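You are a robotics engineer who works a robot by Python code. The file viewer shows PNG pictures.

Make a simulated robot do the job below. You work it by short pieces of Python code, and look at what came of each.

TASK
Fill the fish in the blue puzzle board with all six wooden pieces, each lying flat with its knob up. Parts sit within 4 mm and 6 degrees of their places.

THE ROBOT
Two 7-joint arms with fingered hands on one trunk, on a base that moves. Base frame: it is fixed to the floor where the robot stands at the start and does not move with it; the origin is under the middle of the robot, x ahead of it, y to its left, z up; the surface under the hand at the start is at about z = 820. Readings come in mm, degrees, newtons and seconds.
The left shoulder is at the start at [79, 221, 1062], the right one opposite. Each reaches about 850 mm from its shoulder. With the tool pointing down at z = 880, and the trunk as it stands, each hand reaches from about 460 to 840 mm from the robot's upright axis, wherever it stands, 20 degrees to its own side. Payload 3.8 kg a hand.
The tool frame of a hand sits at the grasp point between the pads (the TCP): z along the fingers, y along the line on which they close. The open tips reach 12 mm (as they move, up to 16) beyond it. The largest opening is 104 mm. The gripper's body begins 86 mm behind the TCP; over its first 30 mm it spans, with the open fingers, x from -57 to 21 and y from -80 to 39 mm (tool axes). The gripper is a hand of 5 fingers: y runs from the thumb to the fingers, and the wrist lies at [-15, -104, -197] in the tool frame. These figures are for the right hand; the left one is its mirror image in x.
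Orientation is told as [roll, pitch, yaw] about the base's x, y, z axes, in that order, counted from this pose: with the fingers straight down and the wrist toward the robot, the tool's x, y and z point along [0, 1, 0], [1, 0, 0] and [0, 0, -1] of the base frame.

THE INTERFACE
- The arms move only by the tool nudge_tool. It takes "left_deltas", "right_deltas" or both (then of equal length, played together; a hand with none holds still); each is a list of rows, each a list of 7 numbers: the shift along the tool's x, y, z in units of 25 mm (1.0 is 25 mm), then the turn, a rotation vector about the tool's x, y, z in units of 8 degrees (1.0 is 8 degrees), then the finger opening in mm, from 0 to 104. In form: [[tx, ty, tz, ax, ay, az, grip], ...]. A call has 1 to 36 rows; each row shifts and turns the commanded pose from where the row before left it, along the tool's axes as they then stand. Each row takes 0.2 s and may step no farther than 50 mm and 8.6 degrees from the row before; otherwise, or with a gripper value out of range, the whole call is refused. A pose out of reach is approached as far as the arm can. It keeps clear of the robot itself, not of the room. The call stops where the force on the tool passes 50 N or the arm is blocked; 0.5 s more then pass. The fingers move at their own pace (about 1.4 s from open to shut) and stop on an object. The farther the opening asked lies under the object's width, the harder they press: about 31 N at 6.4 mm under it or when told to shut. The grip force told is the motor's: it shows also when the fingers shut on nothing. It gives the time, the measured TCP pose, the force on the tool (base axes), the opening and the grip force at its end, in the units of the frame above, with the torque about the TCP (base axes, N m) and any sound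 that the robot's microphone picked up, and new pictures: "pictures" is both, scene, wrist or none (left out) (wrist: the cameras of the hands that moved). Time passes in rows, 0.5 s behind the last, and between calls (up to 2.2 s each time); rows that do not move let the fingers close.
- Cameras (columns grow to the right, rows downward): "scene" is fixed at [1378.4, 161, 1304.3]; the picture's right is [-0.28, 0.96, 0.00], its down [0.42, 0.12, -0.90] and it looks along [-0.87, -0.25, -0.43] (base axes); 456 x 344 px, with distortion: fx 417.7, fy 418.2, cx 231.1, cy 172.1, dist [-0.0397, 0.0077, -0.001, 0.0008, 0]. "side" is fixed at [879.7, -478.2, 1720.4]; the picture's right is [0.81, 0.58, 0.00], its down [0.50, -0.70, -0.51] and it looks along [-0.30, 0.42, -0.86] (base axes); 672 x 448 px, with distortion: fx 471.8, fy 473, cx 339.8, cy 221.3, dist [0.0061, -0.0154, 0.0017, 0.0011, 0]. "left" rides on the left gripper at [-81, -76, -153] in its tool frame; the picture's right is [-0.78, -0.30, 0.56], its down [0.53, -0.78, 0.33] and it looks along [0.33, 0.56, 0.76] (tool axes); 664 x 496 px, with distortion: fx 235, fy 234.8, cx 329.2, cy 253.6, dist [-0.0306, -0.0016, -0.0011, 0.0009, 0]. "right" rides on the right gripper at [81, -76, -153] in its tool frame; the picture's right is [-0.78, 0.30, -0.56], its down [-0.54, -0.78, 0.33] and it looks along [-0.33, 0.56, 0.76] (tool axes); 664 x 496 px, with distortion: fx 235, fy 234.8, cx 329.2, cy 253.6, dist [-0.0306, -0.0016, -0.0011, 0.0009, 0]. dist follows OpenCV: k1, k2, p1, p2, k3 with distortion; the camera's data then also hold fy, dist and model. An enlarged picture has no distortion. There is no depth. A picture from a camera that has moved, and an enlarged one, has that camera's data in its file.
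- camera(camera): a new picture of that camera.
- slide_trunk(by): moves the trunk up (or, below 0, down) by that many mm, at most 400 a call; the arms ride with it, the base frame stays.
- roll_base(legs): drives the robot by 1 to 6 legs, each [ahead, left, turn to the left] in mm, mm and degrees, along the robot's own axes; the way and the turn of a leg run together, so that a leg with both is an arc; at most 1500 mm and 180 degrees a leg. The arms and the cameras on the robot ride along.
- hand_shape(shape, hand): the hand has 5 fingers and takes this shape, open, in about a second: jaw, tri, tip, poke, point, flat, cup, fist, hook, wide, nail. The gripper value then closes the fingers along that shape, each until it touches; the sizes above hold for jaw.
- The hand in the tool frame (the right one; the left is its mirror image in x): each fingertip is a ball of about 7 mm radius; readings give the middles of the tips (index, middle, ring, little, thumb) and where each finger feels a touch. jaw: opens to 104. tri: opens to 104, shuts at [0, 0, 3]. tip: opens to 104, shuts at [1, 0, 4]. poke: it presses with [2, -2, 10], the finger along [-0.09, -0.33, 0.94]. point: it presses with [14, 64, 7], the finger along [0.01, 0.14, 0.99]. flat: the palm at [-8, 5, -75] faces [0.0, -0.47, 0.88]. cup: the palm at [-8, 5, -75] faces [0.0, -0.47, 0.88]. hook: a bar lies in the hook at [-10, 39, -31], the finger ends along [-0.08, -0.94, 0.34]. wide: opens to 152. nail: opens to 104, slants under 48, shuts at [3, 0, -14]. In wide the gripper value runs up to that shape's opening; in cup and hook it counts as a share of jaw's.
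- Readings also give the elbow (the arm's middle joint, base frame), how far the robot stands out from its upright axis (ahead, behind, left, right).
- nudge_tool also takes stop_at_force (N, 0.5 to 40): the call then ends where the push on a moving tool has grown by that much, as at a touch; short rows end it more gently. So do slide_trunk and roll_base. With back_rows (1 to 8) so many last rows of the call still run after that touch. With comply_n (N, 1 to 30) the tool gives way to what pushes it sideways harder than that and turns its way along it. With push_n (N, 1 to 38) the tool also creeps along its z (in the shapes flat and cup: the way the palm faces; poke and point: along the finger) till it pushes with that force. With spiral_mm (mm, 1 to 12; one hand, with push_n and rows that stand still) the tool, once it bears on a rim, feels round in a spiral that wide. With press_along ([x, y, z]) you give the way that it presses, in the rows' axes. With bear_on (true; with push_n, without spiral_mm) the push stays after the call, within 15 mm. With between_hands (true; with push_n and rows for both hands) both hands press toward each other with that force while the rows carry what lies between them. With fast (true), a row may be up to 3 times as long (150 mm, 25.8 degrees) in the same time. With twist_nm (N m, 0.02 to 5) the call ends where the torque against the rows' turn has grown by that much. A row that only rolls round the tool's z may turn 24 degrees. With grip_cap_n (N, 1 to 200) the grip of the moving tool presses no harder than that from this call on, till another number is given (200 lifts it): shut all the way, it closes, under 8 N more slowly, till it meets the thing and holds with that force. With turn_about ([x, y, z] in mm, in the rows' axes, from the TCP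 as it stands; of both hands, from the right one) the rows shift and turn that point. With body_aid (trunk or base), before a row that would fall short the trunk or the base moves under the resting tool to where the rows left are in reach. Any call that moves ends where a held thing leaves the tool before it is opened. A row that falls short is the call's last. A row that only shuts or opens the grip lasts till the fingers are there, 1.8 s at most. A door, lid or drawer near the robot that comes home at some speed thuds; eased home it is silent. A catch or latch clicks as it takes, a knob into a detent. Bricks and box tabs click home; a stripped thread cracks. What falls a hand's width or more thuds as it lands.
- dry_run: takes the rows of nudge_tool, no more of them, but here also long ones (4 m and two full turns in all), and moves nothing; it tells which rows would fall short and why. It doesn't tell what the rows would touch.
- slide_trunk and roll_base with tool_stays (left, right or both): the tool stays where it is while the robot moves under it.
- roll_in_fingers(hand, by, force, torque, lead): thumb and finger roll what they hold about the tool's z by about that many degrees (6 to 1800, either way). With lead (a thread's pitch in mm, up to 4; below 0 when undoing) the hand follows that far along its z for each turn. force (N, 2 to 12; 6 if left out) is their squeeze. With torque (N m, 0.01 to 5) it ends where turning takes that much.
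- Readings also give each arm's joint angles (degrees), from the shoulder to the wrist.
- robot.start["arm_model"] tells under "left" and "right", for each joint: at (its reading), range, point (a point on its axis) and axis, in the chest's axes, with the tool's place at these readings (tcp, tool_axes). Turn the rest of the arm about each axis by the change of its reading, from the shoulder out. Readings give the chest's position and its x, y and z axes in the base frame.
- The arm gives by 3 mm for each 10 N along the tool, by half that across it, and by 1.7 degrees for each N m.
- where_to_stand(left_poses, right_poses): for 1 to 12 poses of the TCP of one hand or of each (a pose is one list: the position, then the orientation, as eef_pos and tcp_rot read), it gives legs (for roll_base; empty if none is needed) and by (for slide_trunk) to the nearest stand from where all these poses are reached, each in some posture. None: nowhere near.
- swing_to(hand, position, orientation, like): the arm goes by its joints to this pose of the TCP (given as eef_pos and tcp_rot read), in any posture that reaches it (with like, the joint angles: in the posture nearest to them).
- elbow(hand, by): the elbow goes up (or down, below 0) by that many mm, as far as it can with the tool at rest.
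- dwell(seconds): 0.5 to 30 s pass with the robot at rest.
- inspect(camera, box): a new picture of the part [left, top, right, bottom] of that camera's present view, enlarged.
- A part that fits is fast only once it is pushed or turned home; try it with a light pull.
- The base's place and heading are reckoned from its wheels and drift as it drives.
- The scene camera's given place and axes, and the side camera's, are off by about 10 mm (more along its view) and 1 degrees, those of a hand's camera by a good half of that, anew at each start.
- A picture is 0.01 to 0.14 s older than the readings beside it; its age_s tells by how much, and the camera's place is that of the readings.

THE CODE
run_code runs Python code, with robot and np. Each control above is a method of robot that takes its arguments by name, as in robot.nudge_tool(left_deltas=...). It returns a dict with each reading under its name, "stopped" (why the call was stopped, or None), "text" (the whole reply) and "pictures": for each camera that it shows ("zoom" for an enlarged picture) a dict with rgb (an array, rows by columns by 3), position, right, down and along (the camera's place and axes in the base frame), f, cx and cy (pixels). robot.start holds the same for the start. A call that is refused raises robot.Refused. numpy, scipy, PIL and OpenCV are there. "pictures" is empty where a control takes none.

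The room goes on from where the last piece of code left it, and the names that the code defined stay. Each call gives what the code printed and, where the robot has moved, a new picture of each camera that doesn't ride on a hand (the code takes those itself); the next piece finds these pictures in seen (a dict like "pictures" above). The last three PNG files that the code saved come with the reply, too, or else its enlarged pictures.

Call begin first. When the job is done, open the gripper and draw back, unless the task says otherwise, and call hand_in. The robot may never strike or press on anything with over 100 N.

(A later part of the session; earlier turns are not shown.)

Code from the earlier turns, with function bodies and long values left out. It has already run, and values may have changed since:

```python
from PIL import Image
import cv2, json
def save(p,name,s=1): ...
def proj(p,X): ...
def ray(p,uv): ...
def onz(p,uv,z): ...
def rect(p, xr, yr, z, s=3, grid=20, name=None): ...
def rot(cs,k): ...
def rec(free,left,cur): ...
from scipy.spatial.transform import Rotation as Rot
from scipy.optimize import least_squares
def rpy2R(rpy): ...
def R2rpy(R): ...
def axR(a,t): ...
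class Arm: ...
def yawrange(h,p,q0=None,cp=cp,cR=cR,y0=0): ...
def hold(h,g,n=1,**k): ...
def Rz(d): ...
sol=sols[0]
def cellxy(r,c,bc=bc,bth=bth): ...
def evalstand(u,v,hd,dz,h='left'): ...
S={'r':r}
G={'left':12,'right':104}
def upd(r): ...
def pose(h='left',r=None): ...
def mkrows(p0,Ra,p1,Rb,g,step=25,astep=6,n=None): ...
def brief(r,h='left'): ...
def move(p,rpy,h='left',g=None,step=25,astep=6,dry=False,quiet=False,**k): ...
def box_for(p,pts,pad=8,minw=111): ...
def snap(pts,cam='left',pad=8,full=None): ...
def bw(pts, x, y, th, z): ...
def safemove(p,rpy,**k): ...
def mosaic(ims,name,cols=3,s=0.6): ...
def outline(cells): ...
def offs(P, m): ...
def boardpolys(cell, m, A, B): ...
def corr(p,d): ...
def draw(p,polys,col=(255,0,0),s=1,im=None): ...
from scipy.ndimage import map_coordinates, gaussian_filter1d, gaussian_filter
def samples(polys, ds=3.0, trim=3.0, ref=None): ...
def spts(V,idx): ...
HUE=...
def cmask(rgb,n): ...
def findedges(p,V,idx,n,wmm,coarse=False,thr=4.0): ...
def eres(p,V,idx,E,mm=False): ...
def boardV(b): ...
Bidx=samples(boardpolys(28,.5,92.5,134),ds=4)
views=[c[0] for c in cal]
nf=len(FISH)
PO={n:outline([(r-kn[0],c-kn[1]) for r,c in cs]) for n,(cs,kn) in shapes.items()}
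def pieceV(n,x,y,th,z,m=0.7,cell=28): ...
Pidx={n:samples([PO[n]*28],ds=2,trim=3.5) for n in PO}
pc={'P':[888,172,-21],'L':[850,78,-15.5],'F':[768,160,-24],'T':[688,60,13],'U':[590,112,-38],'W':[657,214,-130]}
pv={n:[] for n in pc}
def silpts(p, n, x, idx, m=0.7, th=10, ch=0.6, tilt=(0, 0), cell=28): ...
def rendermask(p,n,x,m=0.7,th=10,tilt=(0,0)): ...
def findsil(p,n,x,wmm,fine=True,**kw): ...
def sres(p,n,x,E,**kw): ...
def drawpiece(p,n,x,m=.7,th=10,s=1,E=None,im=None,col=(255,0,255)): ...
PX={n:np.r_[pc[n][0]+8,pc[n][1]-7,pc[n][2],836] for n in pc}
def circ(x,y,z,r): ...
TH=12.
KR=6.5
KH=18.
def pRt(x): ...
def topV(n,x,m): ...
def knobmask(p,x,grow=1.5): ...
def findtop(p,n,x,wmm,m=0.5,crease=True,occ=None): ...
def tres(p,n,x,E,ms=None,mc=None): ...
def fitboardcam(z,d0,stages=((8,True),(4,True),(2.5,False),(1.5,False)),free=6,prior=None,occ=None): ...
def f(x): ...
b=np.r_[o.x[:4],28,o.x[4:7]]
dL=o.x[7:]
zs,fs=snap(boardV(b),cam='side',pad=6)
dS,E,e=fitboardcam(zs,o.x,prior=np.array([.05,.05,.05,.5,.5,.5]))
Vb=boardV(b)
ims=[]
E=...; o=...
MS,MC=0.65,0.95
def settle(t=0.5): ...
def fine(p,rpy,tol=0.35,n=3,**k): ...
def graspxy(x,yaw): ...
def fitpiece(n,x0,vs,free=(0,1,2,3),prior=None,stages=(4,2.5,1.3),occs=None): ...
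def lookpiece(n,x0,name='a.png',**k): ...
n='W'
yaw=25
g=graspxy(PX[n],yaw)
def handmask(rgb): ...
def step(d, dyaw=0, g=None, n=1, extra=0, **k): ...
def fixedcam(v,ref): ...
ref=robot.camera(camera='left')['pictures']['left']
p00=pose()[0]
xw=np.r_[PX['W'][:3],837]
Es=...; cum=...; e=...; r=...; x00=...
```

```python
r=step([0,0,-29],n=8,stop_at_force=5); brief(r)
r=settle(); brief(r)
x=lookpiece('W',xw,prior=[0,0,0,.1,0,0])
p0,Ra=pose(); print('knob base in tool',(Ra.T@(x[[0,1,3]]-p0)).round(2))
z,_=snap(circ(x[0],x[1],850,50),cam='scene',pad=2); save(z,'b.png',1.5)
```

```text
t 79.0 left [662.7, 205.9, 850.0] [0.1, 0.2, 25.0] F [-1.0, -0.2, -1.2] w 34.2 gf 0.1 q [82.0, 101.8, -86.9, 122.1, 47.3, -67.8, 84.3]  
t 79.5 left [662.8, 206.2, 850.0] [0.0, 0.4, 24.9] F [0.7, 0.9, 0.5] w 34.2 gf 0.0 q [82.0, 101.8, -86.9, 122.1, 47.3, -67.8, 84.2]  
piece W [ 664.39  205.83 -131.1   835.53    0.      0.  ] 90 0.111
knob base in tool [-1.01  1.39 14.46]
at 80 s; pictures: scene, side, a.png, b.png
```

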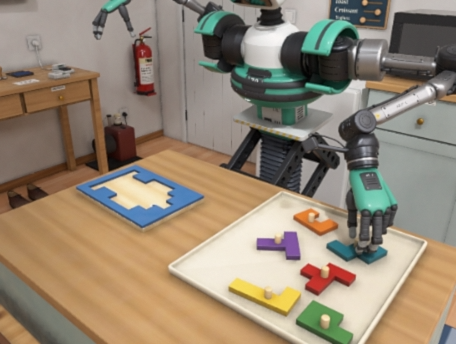

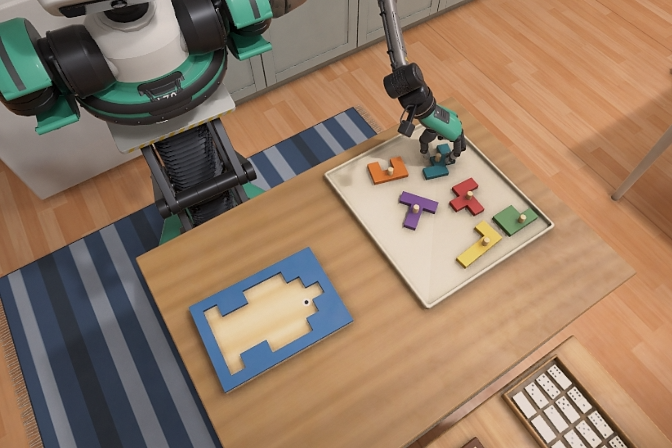

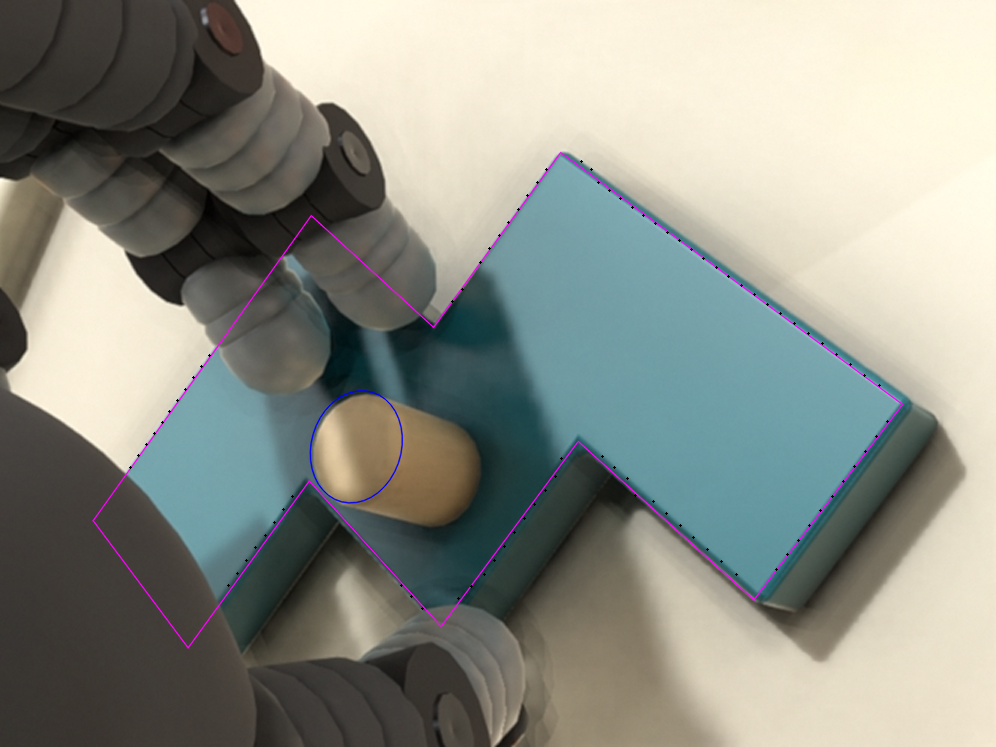

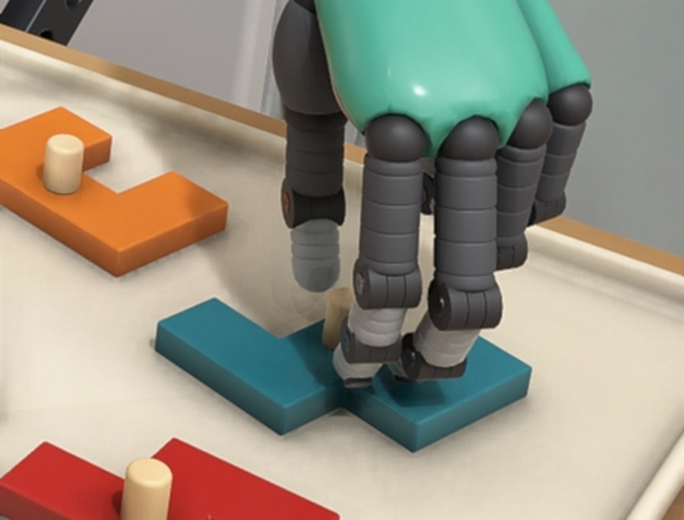

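```python
r=step(Ra@np.array([-1.1,0,0.7]),extra=1)
r=step([0,0,0],g=18,extra=1)
r=step([0,0,0],g=0,extra=4,grip_cap_n=15); print(r['text'])
x=lookpiece('W',xw,prior=[0,0,0,.1,0,0])
p0,Ra=pose(); print('knob base in tool',(Ra.T@(x[[0,1,3]]-p0)).round(2))
z,_=snap(circ(x[0],x[1],850,50),cam='scene',pad=2); save(z,'b.png',1.5)
```

```text
time: 83.9
left_eef_pos: [663.2, 203.4, 848.8]
left_tcp_rot: [0.0, 0.3, 24.9]
left_ft_force: [-0.5, 0.0, -0.1]
left_mean force: [-0.06, 0.25, 0.44]
left_ft_torque: [-0.01, -0.01, -0.01]
left_grip_width: 5.6
left_grip_force: 11.3
left_shape: tri
left_fingertips: [[-8.6, 9.3, 3.7], [9.9, 7.7, 3.2], [24.9, -6.3, -63.6], [37.4, -6.1, -70.2], [-0.3, -8.8, 2.2]]
left_touch: [[-4.7, 7.2, 4.9], [5.2, 4.4, 4.0], -, -, [0.9, -5.5, 1.8]]
left_joint angles: [81.9, 101.5, -87.0, 122.0, 47.1, -67.8, 84.6]
left_elbow: [324.9, 388.6, 1121.5]
right_eef_pos: [69.5, -637.6, 1132.2]
right_tcp_rot: [0.2, 0.0, -46.2]
right_ft_force: [-0.5, -0.9, 0.7]
right_mean force: [-0.1, 0.04, -0.09]
right_ft_torque: [0.0, 0.0, 0.01]
right_grip_width: 103.8
right_grip_force: 0.1
right_shape: jaw
right_fingertips: [[5.9, 58.1, 2.5], [-11.2, 59.8, 3.8], [-27.9, 59.2, -0.4], [-43.0, 56.9, -18.1], [-0.6, -58.6, 2.0]]
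right_joint angles: [90.9, 137.7, -47.7, 121.1, -70.7, 79.8, -168.6]
right_elbow: [-238.6, -389.1, 1170.3]
left joints allow a turn about the tool's z of: [220.0, -110.0]
trunk travel left (down, up): [-200.0, 257.0]
robot x, y, heading: [71.9, -57.2, -25.9]
stands out: [457.0, 387.0, 574.0, 589.0]
chest position: [90.7, -69.6, 1128.3]
chest axes: [[0.8844, -0.4321, -0.1765], [0.439, 0.8985, 0.0001], [0.1585, -0.0775, 0.9843]]
piece W [ 665.1   206.17 -131.04  834.23    0.      0.  ] 42 0.054
knob base in tool [ 1.72  2.97 14.55]
at 84 s; pictures: scene, side, a.png, b.png
```

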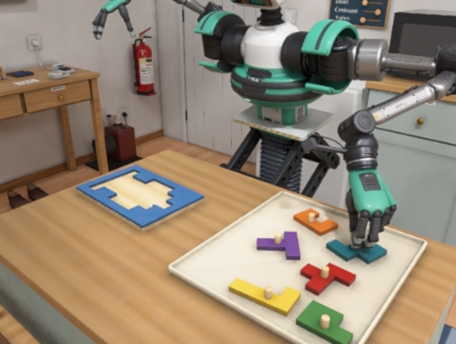

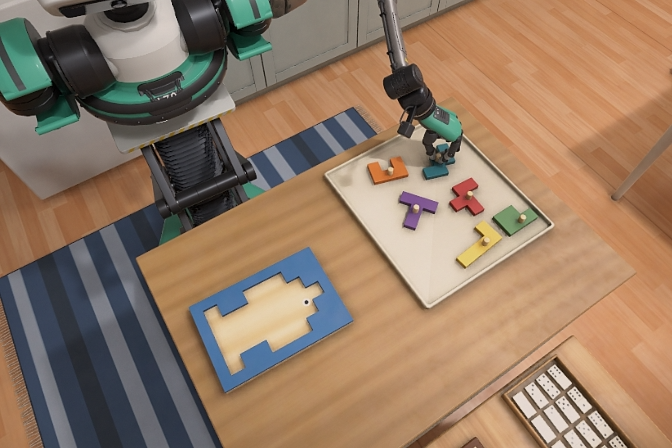

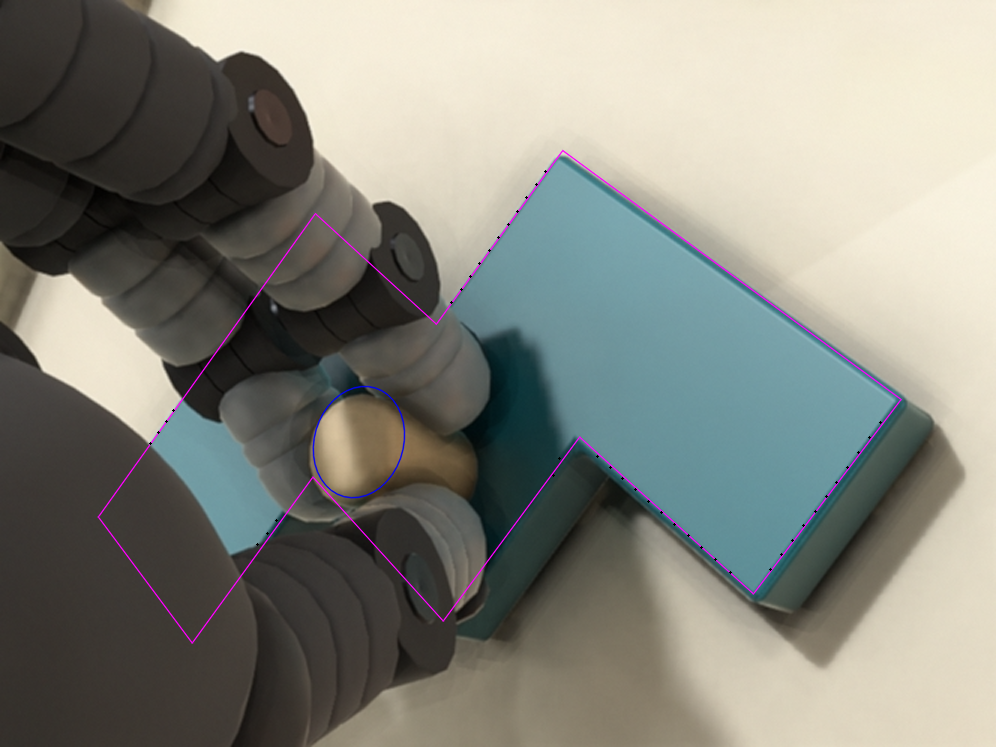

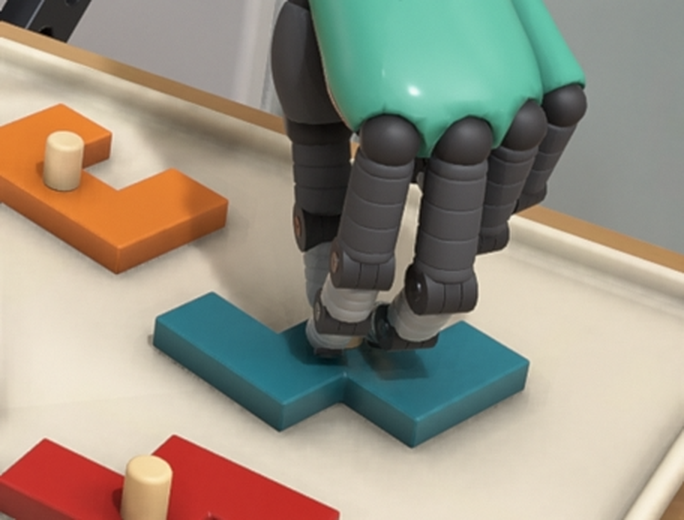

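```python
def target(n,da=0,db=0):
    k,(r_,c_),_=sol[n]
    xy=b[:2]+Rz(b[2])[:2,:2]@np.array([(2-r_)*28+da,(3.5-c_)*28+db])
    return np.r_[xy,(b[2]+90*k+180)%360-180]
def x2T(x): R,t=pRt(x); return R,t
def T2x(R,t):
    zz=R[:,2]; ax=np.cross([0,0,1.],zz); s=np.linalg.norm(ax); rv=ax/s*np.arcsin(s) if s>1e-9 else np.zeros(3)
    Ry=Rot.from_rotvec(rv).as_matrix().T@R
    return np.array([t[0],t[1],np.degrees(np.arctan2(Ry[1,0],Ry[0,0])),t[2],*np.degrees(rv[:2])])
def inhand(x):
    p0,Ra=pose(); R,t=pRt(x); return Ra.T@R,Ra.T@(t-p0)
def held(H):
    p0,Ra=pose(); return T2x(Ra@H[0],p0+Ra@H[1])
x=np.r_[664.2,205.3,-131,836.0,0,0]; H=inhand(x)
r=step([0,0,16],n=4); brief(r)
r=step([0,0,44],n=3); brief(r)
x=lookpiece('W',held(H),free=range(6),prior=[0,0,0,.3,.1,.1]); print(held(H).round(2))
z,_=snap(circ(x[0],x[1],x[3],60),cam='scene',pad=2); save(z,'b.png',1.5)
print(target('W')); print(move([*target('W')[:2],910],[0,0,-49.6],dry=True)['text'])
```

```text
t 85.2 left [663.2, 204.5, 867.1] [0.2, 0.4, 25.0] F [-0.9, 0.4, 0.3] w 5.2 gf 13.3 q [82.8, 102.4, -84.9, 122.7, 49.4, -69.7, 82.5]  
t 86.4 left [663.4, 205.0, 909.9] [0.2, 0.4, 25.0] F [0.1, 0.5, 0.2] w 3.6 gf 15.3 q [85.2, 104.0, -79.4, 123.9, 54.8, -74.7, 77.8]  
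piece W [ 664.83  204.09 -133.72  897.03   -3.22    1.06] 44 0.066
[ 664.36  206.93 -130.9   897.1     0.14    0.18]
[ 522.92650735 -362.02404851  154.35987985]
every row is in reach
left fingertips at the last pose, as now bent (base frame): [[520.0, -374.0, 908.0], [533.0, -362.0, 908.0], [538.0, -342.0, 977.0], [546.0, -333.0, 982.0], [516.0, -354.0, 910.0]]
at 86 s; pictures: scene, side, a.png, b.png
```

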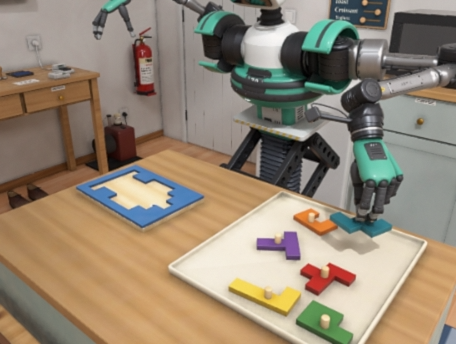

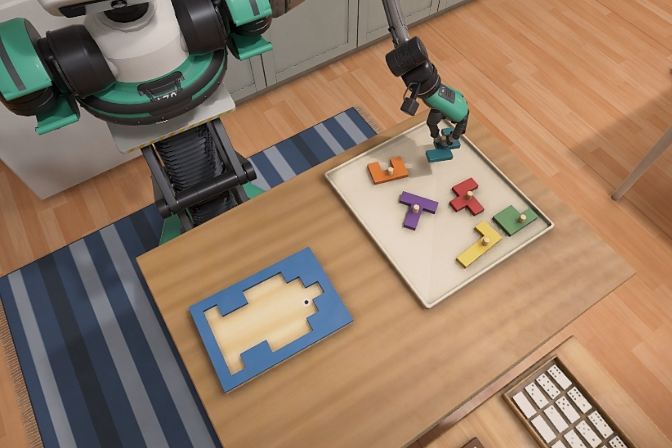

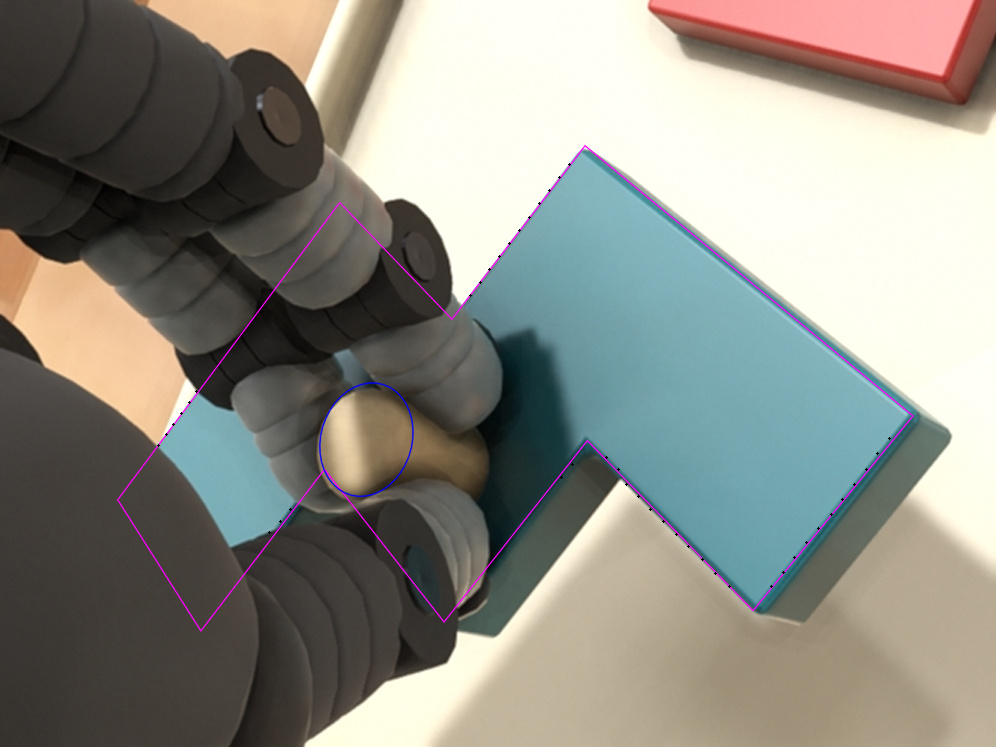

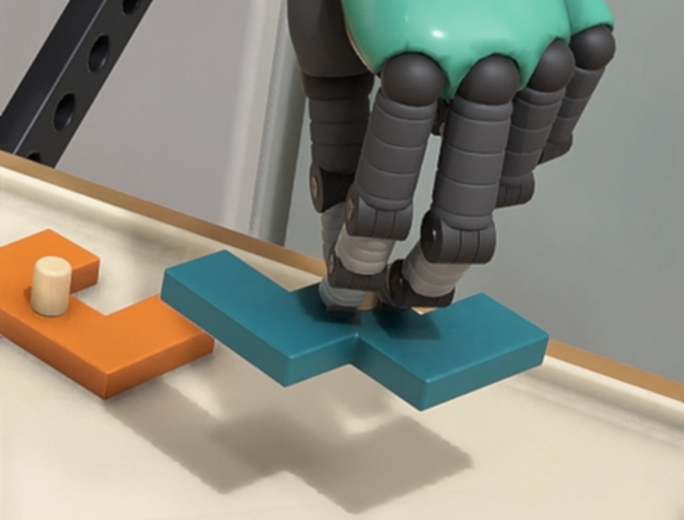

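```python
H=inhand(x)
def tl(r): print('  w',r['left_grip_width'],'gf',r['left_grip_force'],r['left_fingertips'][:2],r['left_fingertips'][4],r.get('left_touch'))
tl(S['r'])
for i in range(2):
    r=settle(2); tl(r)
    x=lookpiece('W',held(H),free=range(6),prior=[0,0,0,.3,.1,.1],stages=(2,1.3))
```

```text
w 3.6 gf 15.3 [[-9.9, 7.1, 4.3], [8.6, 6.4, 4.0]] [-0.3, -8.8, 2.2] [[-6.0, 5.9, 3.8], [3.6, 5.2, 5.8], None, None, [-1.5, -6.1, 3.6]]
  w 3.5 gf 15.5 [[-9.6, 9.5, 4.1], [9.4, 6.4, 3.2]] [-0.6, -10.5, 2.6] [[-5.9, 5.8, 3.4], [3.7, 3.6, 6.1], None, None, [-1.1, -7.2, 2.4]]
piece W [ 664.83  204.1  -132.06  896.85   -3.07    0.74] 39 0.064
  w 4.4 gf 10.1 [[-9.6, 8.5, 4.1], [9.4, 6.4, 3.2]] [-0.1, -10.0, 2.3] [[-5.0, 5.5, 4.1], [4.4, 4.3, 4.2], None, None, [-0.6, -5.9, 3.2]]
piece W [ 664.79  204.71 -133.12  896.85   -3.      1.29] 41 0.071
at 90 s; pictures: scene, side, a.png
```

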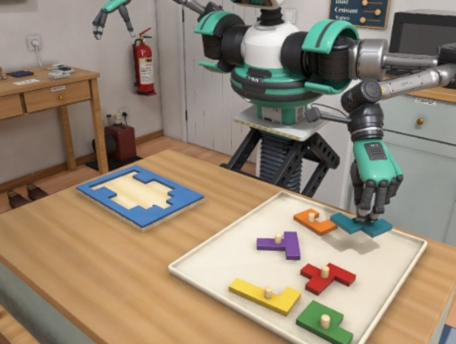

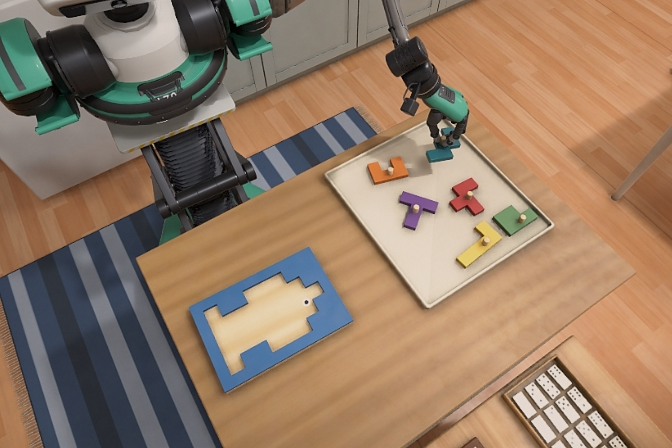

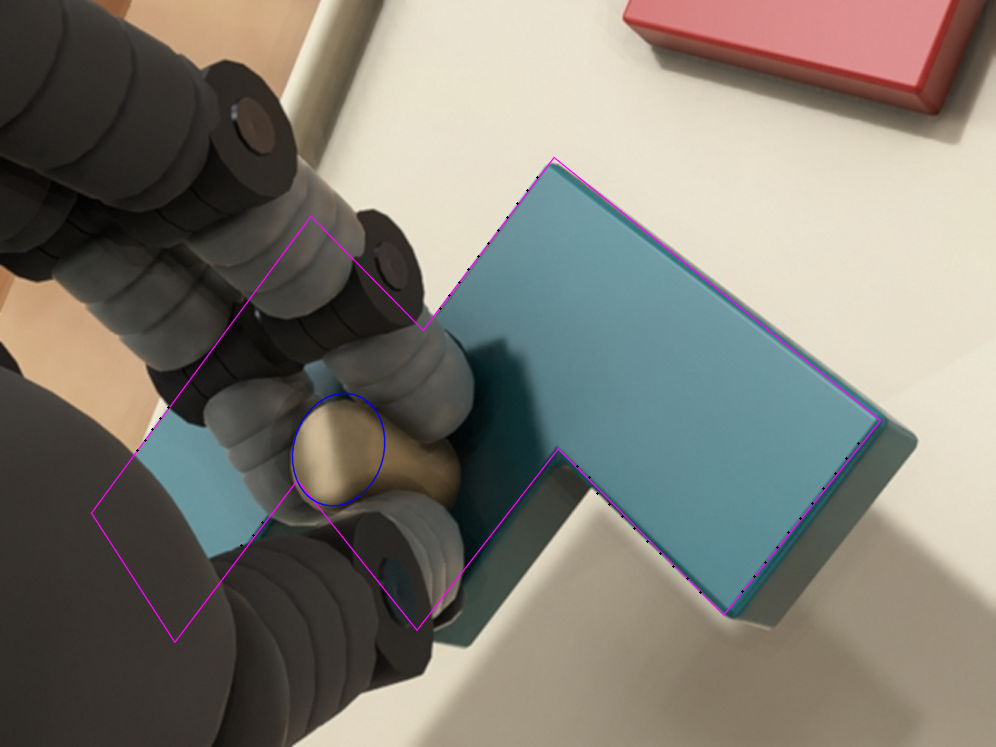

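```python
r=step([0,0,-52],n=4); brief(r)
for i in range(6):
    r=settle(.5); print(r['left_grip_width'],r['left_grip_force'],end=' | ')
print()
r=step([0,0,-9],n=9,stop_at_force=2); brief(r)
r=step([0,0,0],g=20,extra=2); brief(r)
x=lookpiece('W',xw,prior=[0,0,0,.1,0,0]); p0,Ra=pose(); print('knob base in tool',(Ra.T@(x[[0,1,3]]-p0)).round(2))
```

```text
t 91.5 left [664.9, 205.0, 858.2] [0.2, 0.3, 25.0] F [-0.1, 0.4, -0.7] w 4.5 gf 10.5 q [80.4, 101.9, -84.2, 122.1, 48.5, -68.5, 83.6]  
4.5 11.0 | 4.5 10.6 | 4.5 10.5 | 3.7 10.6 | 3.7 10.4 | 3.7 10.5 | 
t 96.7 left [663.0, 203.9, 850.0] [0.1, 0.3, 25.0] F [-0.4, -0.2, -0.1] w 3.7 gf 10.8 q [79.6, 101.5, -84.9, 122.0, 47.3, -67.7, 84.8]  
t 98.5 left [664.7, 203.1, 849.3] [0.1, 0.3, 25.0] F [0.1, 0.4, 0.1] w 18.9 gf 0.0 q [79.6, 101.5, -84.9, 121.9, 47.3, -67.6, 84.8]  
piece W [ 665.21  203.45 -131.35  835.26    0.      0.  ] 53 0.059
knob base in tool [ 0.08  0.69 14.04]
at 99 s; pictures: scene, side, a.png
```

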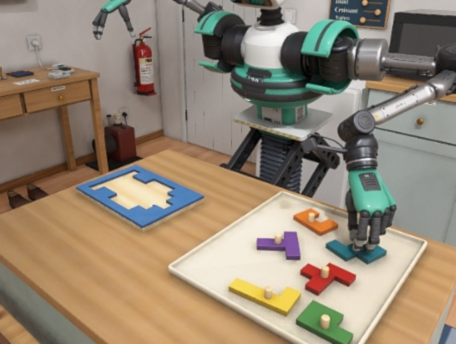

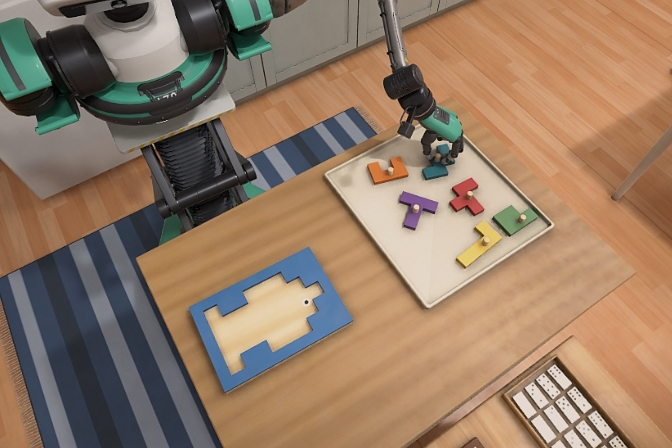

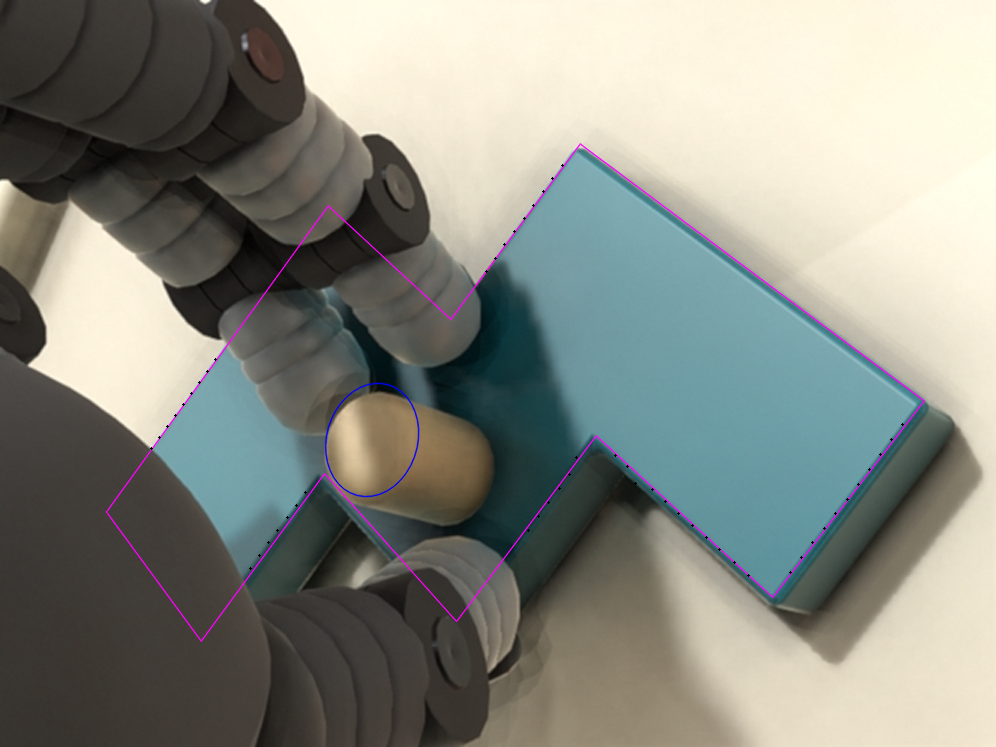

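```python
r=step([0,0,0],g=0,extra=8,grip_cap_n=9); tl(r)
r=settle(1.5); tl(r)
x=lookpiece('W',xw,prior=[0,0,0,.1,0,0]); H=inhand(x)
r=step([0,0,16],n=4); tl(r)
r=step([0,0,44],n=3); tl(r)
x=lookpiece('W',held(H),free=range(6),prior=[0,0,0,.3,.1,.1]); print(held(H).round(2)); H=inhand(x)
t=target('W'); dy=(t[2]-x[2]+180)%360-180; print(dy)
r=safemove([*t[:2],905],[0,0,25+dy],step=20,astep=4); tl(r)
r=move([*t[:2],875],[0,0,25+dy],step=10); r=settle(1); tl(r)
x=lookpiece('W',held(H),free=range(6),prior=[0,0,0,.3,.1,.1]); print(held(H).round(2))
zs,fs=snap(pieceV('W',*x[:4]),cam='side',pad=10); save(zs,'b.png',1.4)
```

```text
w 0.8 gf 6.5 [[-8.8, 5.0, 5.5], [8.7, 8.9, 4.0]] [1.0, -12.0, 2.8] [[-5.4, 3.1, 4.5], [4.7, 5.0, 4.4], None, None, [1.2, -5.3, 3.3]]
  w 0.8 gf 6.5 [[-8.2, 4.7, 5.0], [8.7, 8.9, 4.0]] [1.0, -12.0, 2.8] [[-4.4, 3.1, 5.3], [5.0, 4.7, 3.8], None, None, [1.6, -6.5, 2.2]]
piece W [ 664.    204.91 -132.24  834.94    0.      0.  ] 43 0.09
  w 0.6 gf 6.4 [[-8.4, 5.1, 5.1], [8.7, 8.9, 4.0]] [1.0, -12.0, 2.8] [[-5.1, 2.7, 2.7], [4.8, 4.9, 4.1], None, None, [0.1, -5.8, 3.0]]
  w 0.4 gf 6.4 [[-7.0, 4.5, 5.2], [8.7, 8.9, 4.0]] [1.0, -12.0, 2.8] [[-5.0, 2.6, 2.8], [6.5, 4.4, 3.6], None, None, [1.1, -5.7, 2.6]]
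piece W [ 664.13  204.13 -130.96  895.6    -1.13   -0.05] 42 0.072
[ 662.91  206.19 -132.04  895.43   -0.09   -0.04]
-74.68211223287057
t 112.2 left [521.6, -361.5, 903.2] [0.1, -0.1, -49.6] F [0.5, 0.5, -0.1] w 2.8 gf 6.5 q [90.2, 19.8, -82.5, 97.4, 51.1, -73.3, 56.1]  
   elbow [504.8, 54.7, 1068.4]
  w 2.8 gf 6.5 [[-9.2, 7.0, 3.6], [8.7, 8.9, 4.0]] [-1.9, -10.5, 3.1] [[-4.1, 4.6, 4.0], [4.6, 6.7, 4.7], None, None, [-0.7, -4.9, 3.9]]
t 113.2 left [524.0, -362.8, 876.2] [0.0, -0.1, -49.5] F [0.0, -0.1, -0.8] w 2.5 gf 8.7 q [88.6, 20.0, -84.9, 96.7, 48.7, -70.3, 57.2]  
  w 2.5 gf 9.7 [[-9.2, 6.3, 4.3], [10.1, 9.0, 4.2]] [-0.7, -9.8, 3.1] [[-4.9, 4.1, 4.3], [5.1, 5.6, 3.8], None, None, [1.4, -4.8, 4.2]]
piece W [ 518.4  -361.51  164.36  865.6    -2.75   -4.38] 54 0.155
[ 523.82 -363.43  154.44  862.01   -0.71    0.89]
at 114 s; pictures: scene, side, a.png, b.png
```

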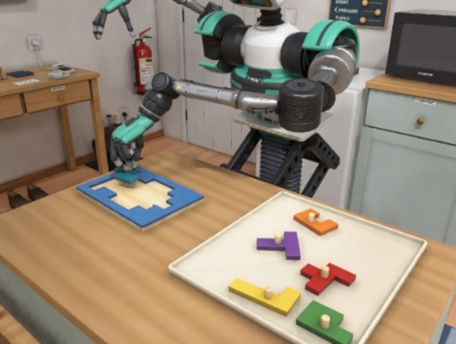

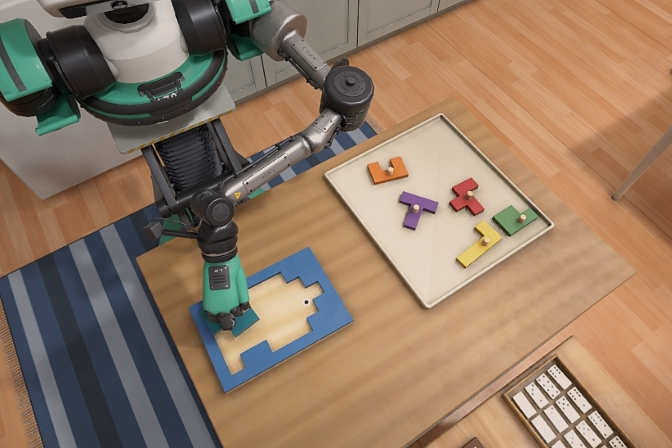

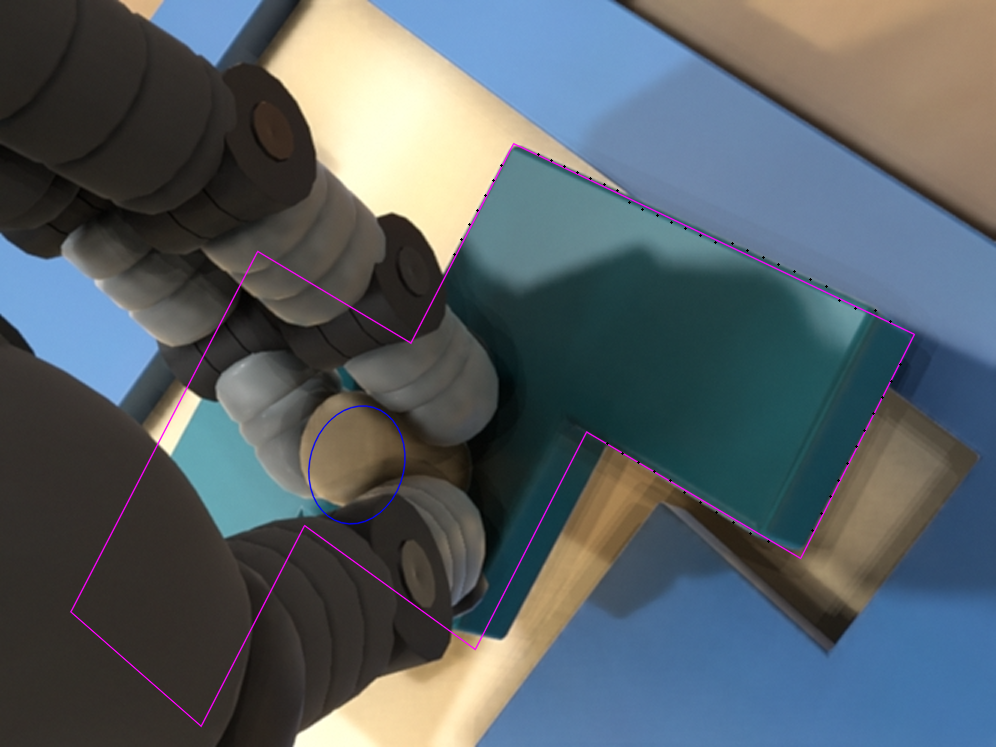

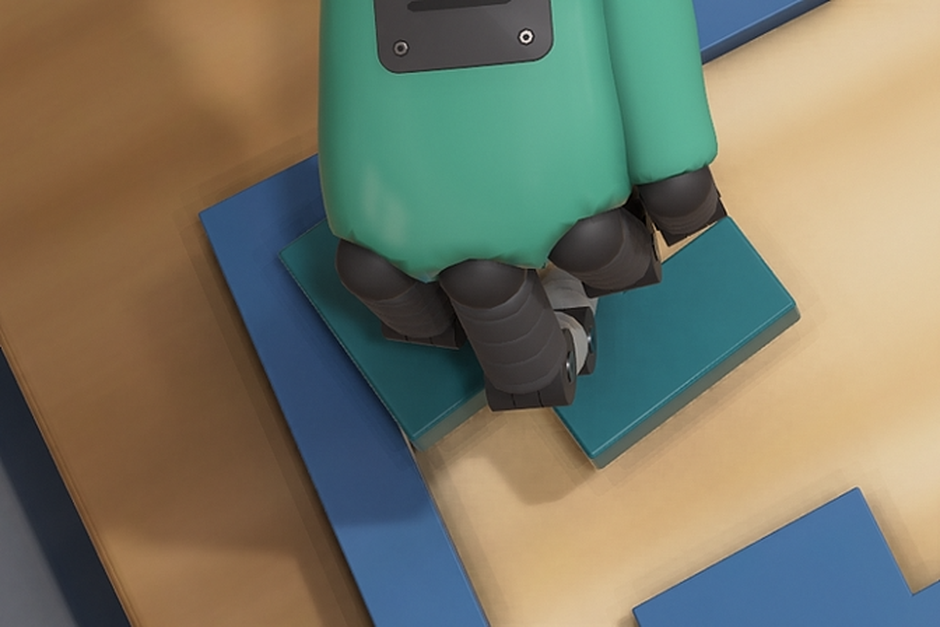

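```python
def handmask(rgb,green=False):
    hsv=cv2.cvtColor(cv2.GaussianBlur(rgb,(0,0),1.0),cv2.COLOR_RGB2HSV_FULL).astype(float); h=hsv[...,0]*360/256; s=hsv[...,1]/255; v=hsv[...,2]
    m=((s<0.27)&(v<175))|(v<22)
    if green: m|=((h>140)&(h<170)&(s>0.25))
    m=cv2.morphologyEx(m.astype(np.uint8),cv2.MORPH_OPEN,np.ones((15,15),np.uint8))
    return cv2.dilate(m,np.ones((7,7),np.uint8))>0
HUE['W']=(172,200,0.25)
def cmask(rgb,n):
    hsv=cv2.cvtColor(cv2.GaussianBlur(rgb,(0,0),0.8),cv2.COLOR_RGB2HSV_FULL).astype(float); h=hsv[...,0]*360/256; s=hsv[...,1]/255; v=hsv[...,2]
    a,b_,sm=HUE[n]; return (((h-a)%360)<=(b_-a))&(s>sm)&(v>28)
PM=0.45; CH=0.7
def prismmask(p,n,x,grow=0,knob=False):
    H_,W_=p['rgb'].shape[:2]; M=np.zeros((H_,W_),np.uint8); R,t=pRt(x)
    V=np.c_[offs(PO[n]*28,grow-PM),np.zeros(len(PO[n]))]
    for z in np.linspace(0,TH,10): cv2.fillPoly(M,[np.round(proj(p,(V-[0,0,z])@R.T+t)*16).astype(np.int32)],1,cv2.LINE_8,4)
    if knob: M|=knobmask(p,x)
    return M
def prep(p,n):
    c=p.setdefault('cache',{})
    if n not in c: c[n]=cmask(p['rgb'],n).astype(float)
    if 'hand' not in c: c['hand']=handmask(p['rgb'],green=p.get('cam')=='side').astype(float)
    return c
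def featpts(p,n,x,k,kind):
    # kind 0: silhouette, 1: crease
    R,t=pRt(x); V=np.c_[offs(PO[n]*28,-PM),np.zeros(len(PO[n]))]
    X,T=spts(V,Pidx[n][k]); N=np.cross(T,[0,0,1.]); Z=np.array([0,0,1.]); c=R.T@(p['position']-t)
    cand=np.stack([X-CH*N,X-.3*CH*(N+Z),X-CH*Z,X-(TH-CH)*Z,X-TH*Z+.3*CH*(Z-N),X-TH*Z-CH*N],1)
    d=cand-c; a=np.einsum('kij,kj->ki',d,N)/(-d[...,2]); Xs=cand[np.arange(len(X)),a.argmax(1)]
    Xs=np.where((kind==1)[:,None],X-.55*CH*N-.15*CH*Z,Xs)
    side=((c-X)*N).sum(1)/(c-X)[:,2]*TH
    return Xs@R.T+t,T@R.T,N@R.T,side
def subpix(g,i,s):
    lo=i;hi=i
    while lo>0 and g[lo-1]<g[lo] and g[lo-1]>0.5*g[i]: lo-=1
    while hi<len(g)-1 and g[hi+1]<g[hi] and g[hi+1]>0.5*g[i]: hi+=1
    ww=g[lo:hi+1]-0.5*g[i]; return (s[lo:hi+1]*ww).sum()/ww.sum()
def findfeat(p,n,x,wmm,fine=True,occ=None,bottom=True):
    rgb=p['rgb']; H_,W_=rgb.shape[:2]; c=prep(p,n); K=len(Pidx[n])
    k=np.r_[np.arange(K),np.arange(K)]; kind=np.r_[np.zeros(K),np.ones(K)]
    X,T,N,side=featpts(p,n,x,k,kind); M=prismmask(p,n,x).astype(float); kn=knobmask(p,x,1).astype(float)
    if occ is not None: kn=np.maximum(kn,occ)
    u=proj(p,X); ut=proj(p,X+T)-u; un=proj(p,X+N)-u
    ut/=np.linalg.norm(ut,axis=1)[:,None]; nn=np.c_[ut[:,1],-ut[:,0]]; sc=(nn*un).sum(1); nn*=np.sign(sc)[:,None]; sc=np.abs(sc)
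    f32=c.setdefault('f32',rgb.astype(np.float32)); out=[]
    at=lambda A,q:map_coordinates(A,[q[...,1],q[...,0]],order=1,mode='nearest')
    for j in range(len(X)):
        if kind[j]==1 and (not fine or side[j]<2.5): continue
        if kind[j]==0 and not bottom and side[j]>1.5: continue
        w=max(wmm*sc[j],2.5); s=np.arange(-w-3,w+3.01,0.5); q=u[j]+s[:,None]*nn[j]
        if q.min()<3 or q[:,0].max()>W_-4 or q[:,1].max()>H_-4: continue
        if at(kn,u[j][None])[0]>0: continue
        m=at(c[n],q); hm=at(c['hand'],q)
        if kind[j]==0:
            if at(M,(u[j]+nn[j]*max(3,1.5*sc[j]))[None])[0]>0: continue
            if not fine:
                tr=np.where((m[:-1]>=.5)&(m[1:]<.5))[0]
                if not len(tr): continue
                i=tr[np.argmin(np.abs(s[tr]))]
                if hm[max(0,i-2):i+8].max()>0: continue
                out.append((k[j],*q[i],*nn[j],sc[j],0)); continue
            if m[:3].max()<.5 or m[-1]>.5 or hm.max()>0: continue
        elif m[:2].min()<.5 or hm[:len(s)//2].max()>0: continue
        qq=q[None]+np.arange(-3,4)[:,None,None]*ut[j]
        pr=np.array([at(f32[...,ch],qq).mean(0) for ch in range(3)])
        g=np.linalg.norm(gaussian_filter1d(pr,1.2,axis=1,order=1,mode='nearest'),axis=0)*2
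        pk=np.where((g[1:-1]>=g[:-2])&(g[1:-1]>g[2:])&(g[1:-1]>2.5))[0]+1; pk=pk[(pk>=4)&(pk<len(s)-4)]
        if not len(pk): continue
        if kind[j]==0:
            tr=np.where((m[:-1]>=.5)&(m[1:]<.5))[0]
            if not len(tr): continue
            pk=pk[np.abs(pk-tr[-1])<=7]
            if not len(pk): continue
        i=pk[np.argmax(g[pk])]
        out.append((k[j],*(u[j]+subpix(g,i,s)*nn[j]),*nn[j],sc[j],kind[j]))
    return np.array(out).reshape(-1,7)
def fres(p,n,x,E):
    if not len(E): return np.zeros(0)
    X=featpts(p,n,x,E[:,0].astype(int),E[:,6])[0]
    return ((proj(p,X)-E[:,1:3])*E[:,3:5]).sum(1)/E[:,5]*np.where(E[:,6]>0,.45,1)
def fitp(n,x0,vs,prior=(0,0,0,.2,.1,.1),stages=((8,0),(5,0),(2.5,0),(1.5,1),(1,1)),occs=None,bottom=True):
    x0=np.r_[x0,np.zeros(6-len(x0))]; x=x0.copy(); prior=np.array(prior,float)
    for wmm,fi in stages:
        Es=[findfeat(v,n,x,wmm,fi,None if occs is None else occs[i],bottom) for i,v in enumerate(vs)]
        o=least_squares(lambda y:np.r_[np.concatenate([fres(v,n,y,E) for v,E in zip(vs,Es)]),(y-x0)*(prior*(1 if fi else 5)+.01)],x,loss='soft_l1',f_scale=.2 if fi else .8); x=o.x
    return x,Es,[round(float(np.median(np.abs(fres(v,n,x,E)))),2) if len(E) else None for v,E in zip(vs,Es)]
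def overlay(v,n,x,E,s=1):
    R,t=pRt(x); V=np.c_[offs(PO[n]*28,-PM),np.zeros(len(PO[n]))]
    im=draw(v,[V@R.T+t],s=s,col=(255,0,255)); Vb=boardV(b); im=draw(v,[Vb[:nf]],s=s,im=im,col=(255,0,0))
    for e in E: cv2.circle(im,tuple(np.round((e[1:3]+.5)*s-.5).astype(int).tolist()),1,(0,0,0) if e[6]==0 else (255,255,0),-1)
    return im
placed={}
def occmask(v,extra={}):
    M=np.zeros(v['rgb'].shape[:2],np.uint8)
    for m_,xx in {**placed,**extra}.items(): M|=prismmask(v,m_,xx,grow=2.0,knob=True)
    return M
def rel(n,x):
    t=target(n); d=Rz(b[2])[:2,:2].T@(x[:2]-t[:2]); return np.r_[d,(x[2]-t[2]+180)%360-180,x[3]-b[3],x[4:6]]
fullS=robot.camera(camera='side')['pictures']['side']
def boardcheck(extra={}):
    global b
    zs,_=snap(boardV(b),cam='side',pad=6,full=fullS); v=corr(zs,dS); prep(v,'B'); oc=occmask(v,extra); bb=b.copy()
    for wmm in(3,1.5):
        E=findedges(v,boardV(bb),Bidx,'B',wmm,False); E=E[oc[E[:,2].astype(int),E[:,1].astype(int)]==0]
        o=least_squares(lambda y:eres(v,boardV(np.r_[y,b[3:]]),Bidx,E),bb[:3],loss='soft_l1',f_scale=.3); bb[:3]=o.x
    d=bb[:3]-b[:3]; b=bb; return d,len(E)
def measure(n,x0,name='a.png',stages=((8,0),(5,0),(2.5,0),(1.5,1),(1,1)),side=True,**k):
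    db,nb=boardcheck({n:x0})
    f=robot.camera(camera='left')['pictures']['left']
    zw,_=snap(boardV(b),pad=5,full=f); zw=corr(fixedcam(zw,f),dL); prep(zw,'B')
    d,E,e=fitboardcam(zw,np.zeros(6),stages=((2.5,False),(1.5,False)),prior=np.array([.6,.6,.6,4,4,4]),occ=occmask(zw,{n:x0}))
    zn,_=snap(pieceV(n,*x0[:4]),pad=12,full=f); vs=[corr(corr(fixedcam(zn,f),dL),d)]
    if side:
        zs,_=snap(pieceV(n,*x0[:4]),cam='side',pad=8,full=fullS); vs.append(corr(zs,dS))
    x,Es,er=fitp(n,x0,vs,stages=stages,**k)
    print('board moved',db.round(2),nb,'| cam',d.round(2),len(E),round(e,2),'| n',[len(E) for E in Es],er)
    print('  ',n,'off target (a,b,yaw,ztop-board,tilts)',rel(n,x).round(2))
    if name: mosaic([overlay(v,n,x,E) for v,E in zip(vs,Es)],name,cols=2,s=1)
    S['vs']=vs; return x
x0=held(H); x0[2]+=9
x=measure('W',x0); print(x.round(2),held(H).round(2))
for v in S['vs']: print(rel('W',fitp('W',x,[v],stages=((1.5,1),(1,1)))[0]).round(2))
```

```text
board moved [-0.    0.01  0.  ] 337 | cam [-0.51 -0.17 -0.24  0.    0.   -0.04] 261 0.09 | n [75, 70] [0.33, 0.1]
   W off target (a,b,yaw,ztop-board,tilts) [-1.91 -1.35  9.93 28.88  3.67  6.37]
[ 520.62 -362.41  164.3   868.39    3.67    6.37] [ 523.82 -363.43  154.44  862.01   -0.71    0.89]
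[ 0.54 -0.9   9.83 23.8   1.52  3.49]
[-2.52 -1.55  9.98 27.45  3.11  6.07]
at 114 s; pictures: a.png
```

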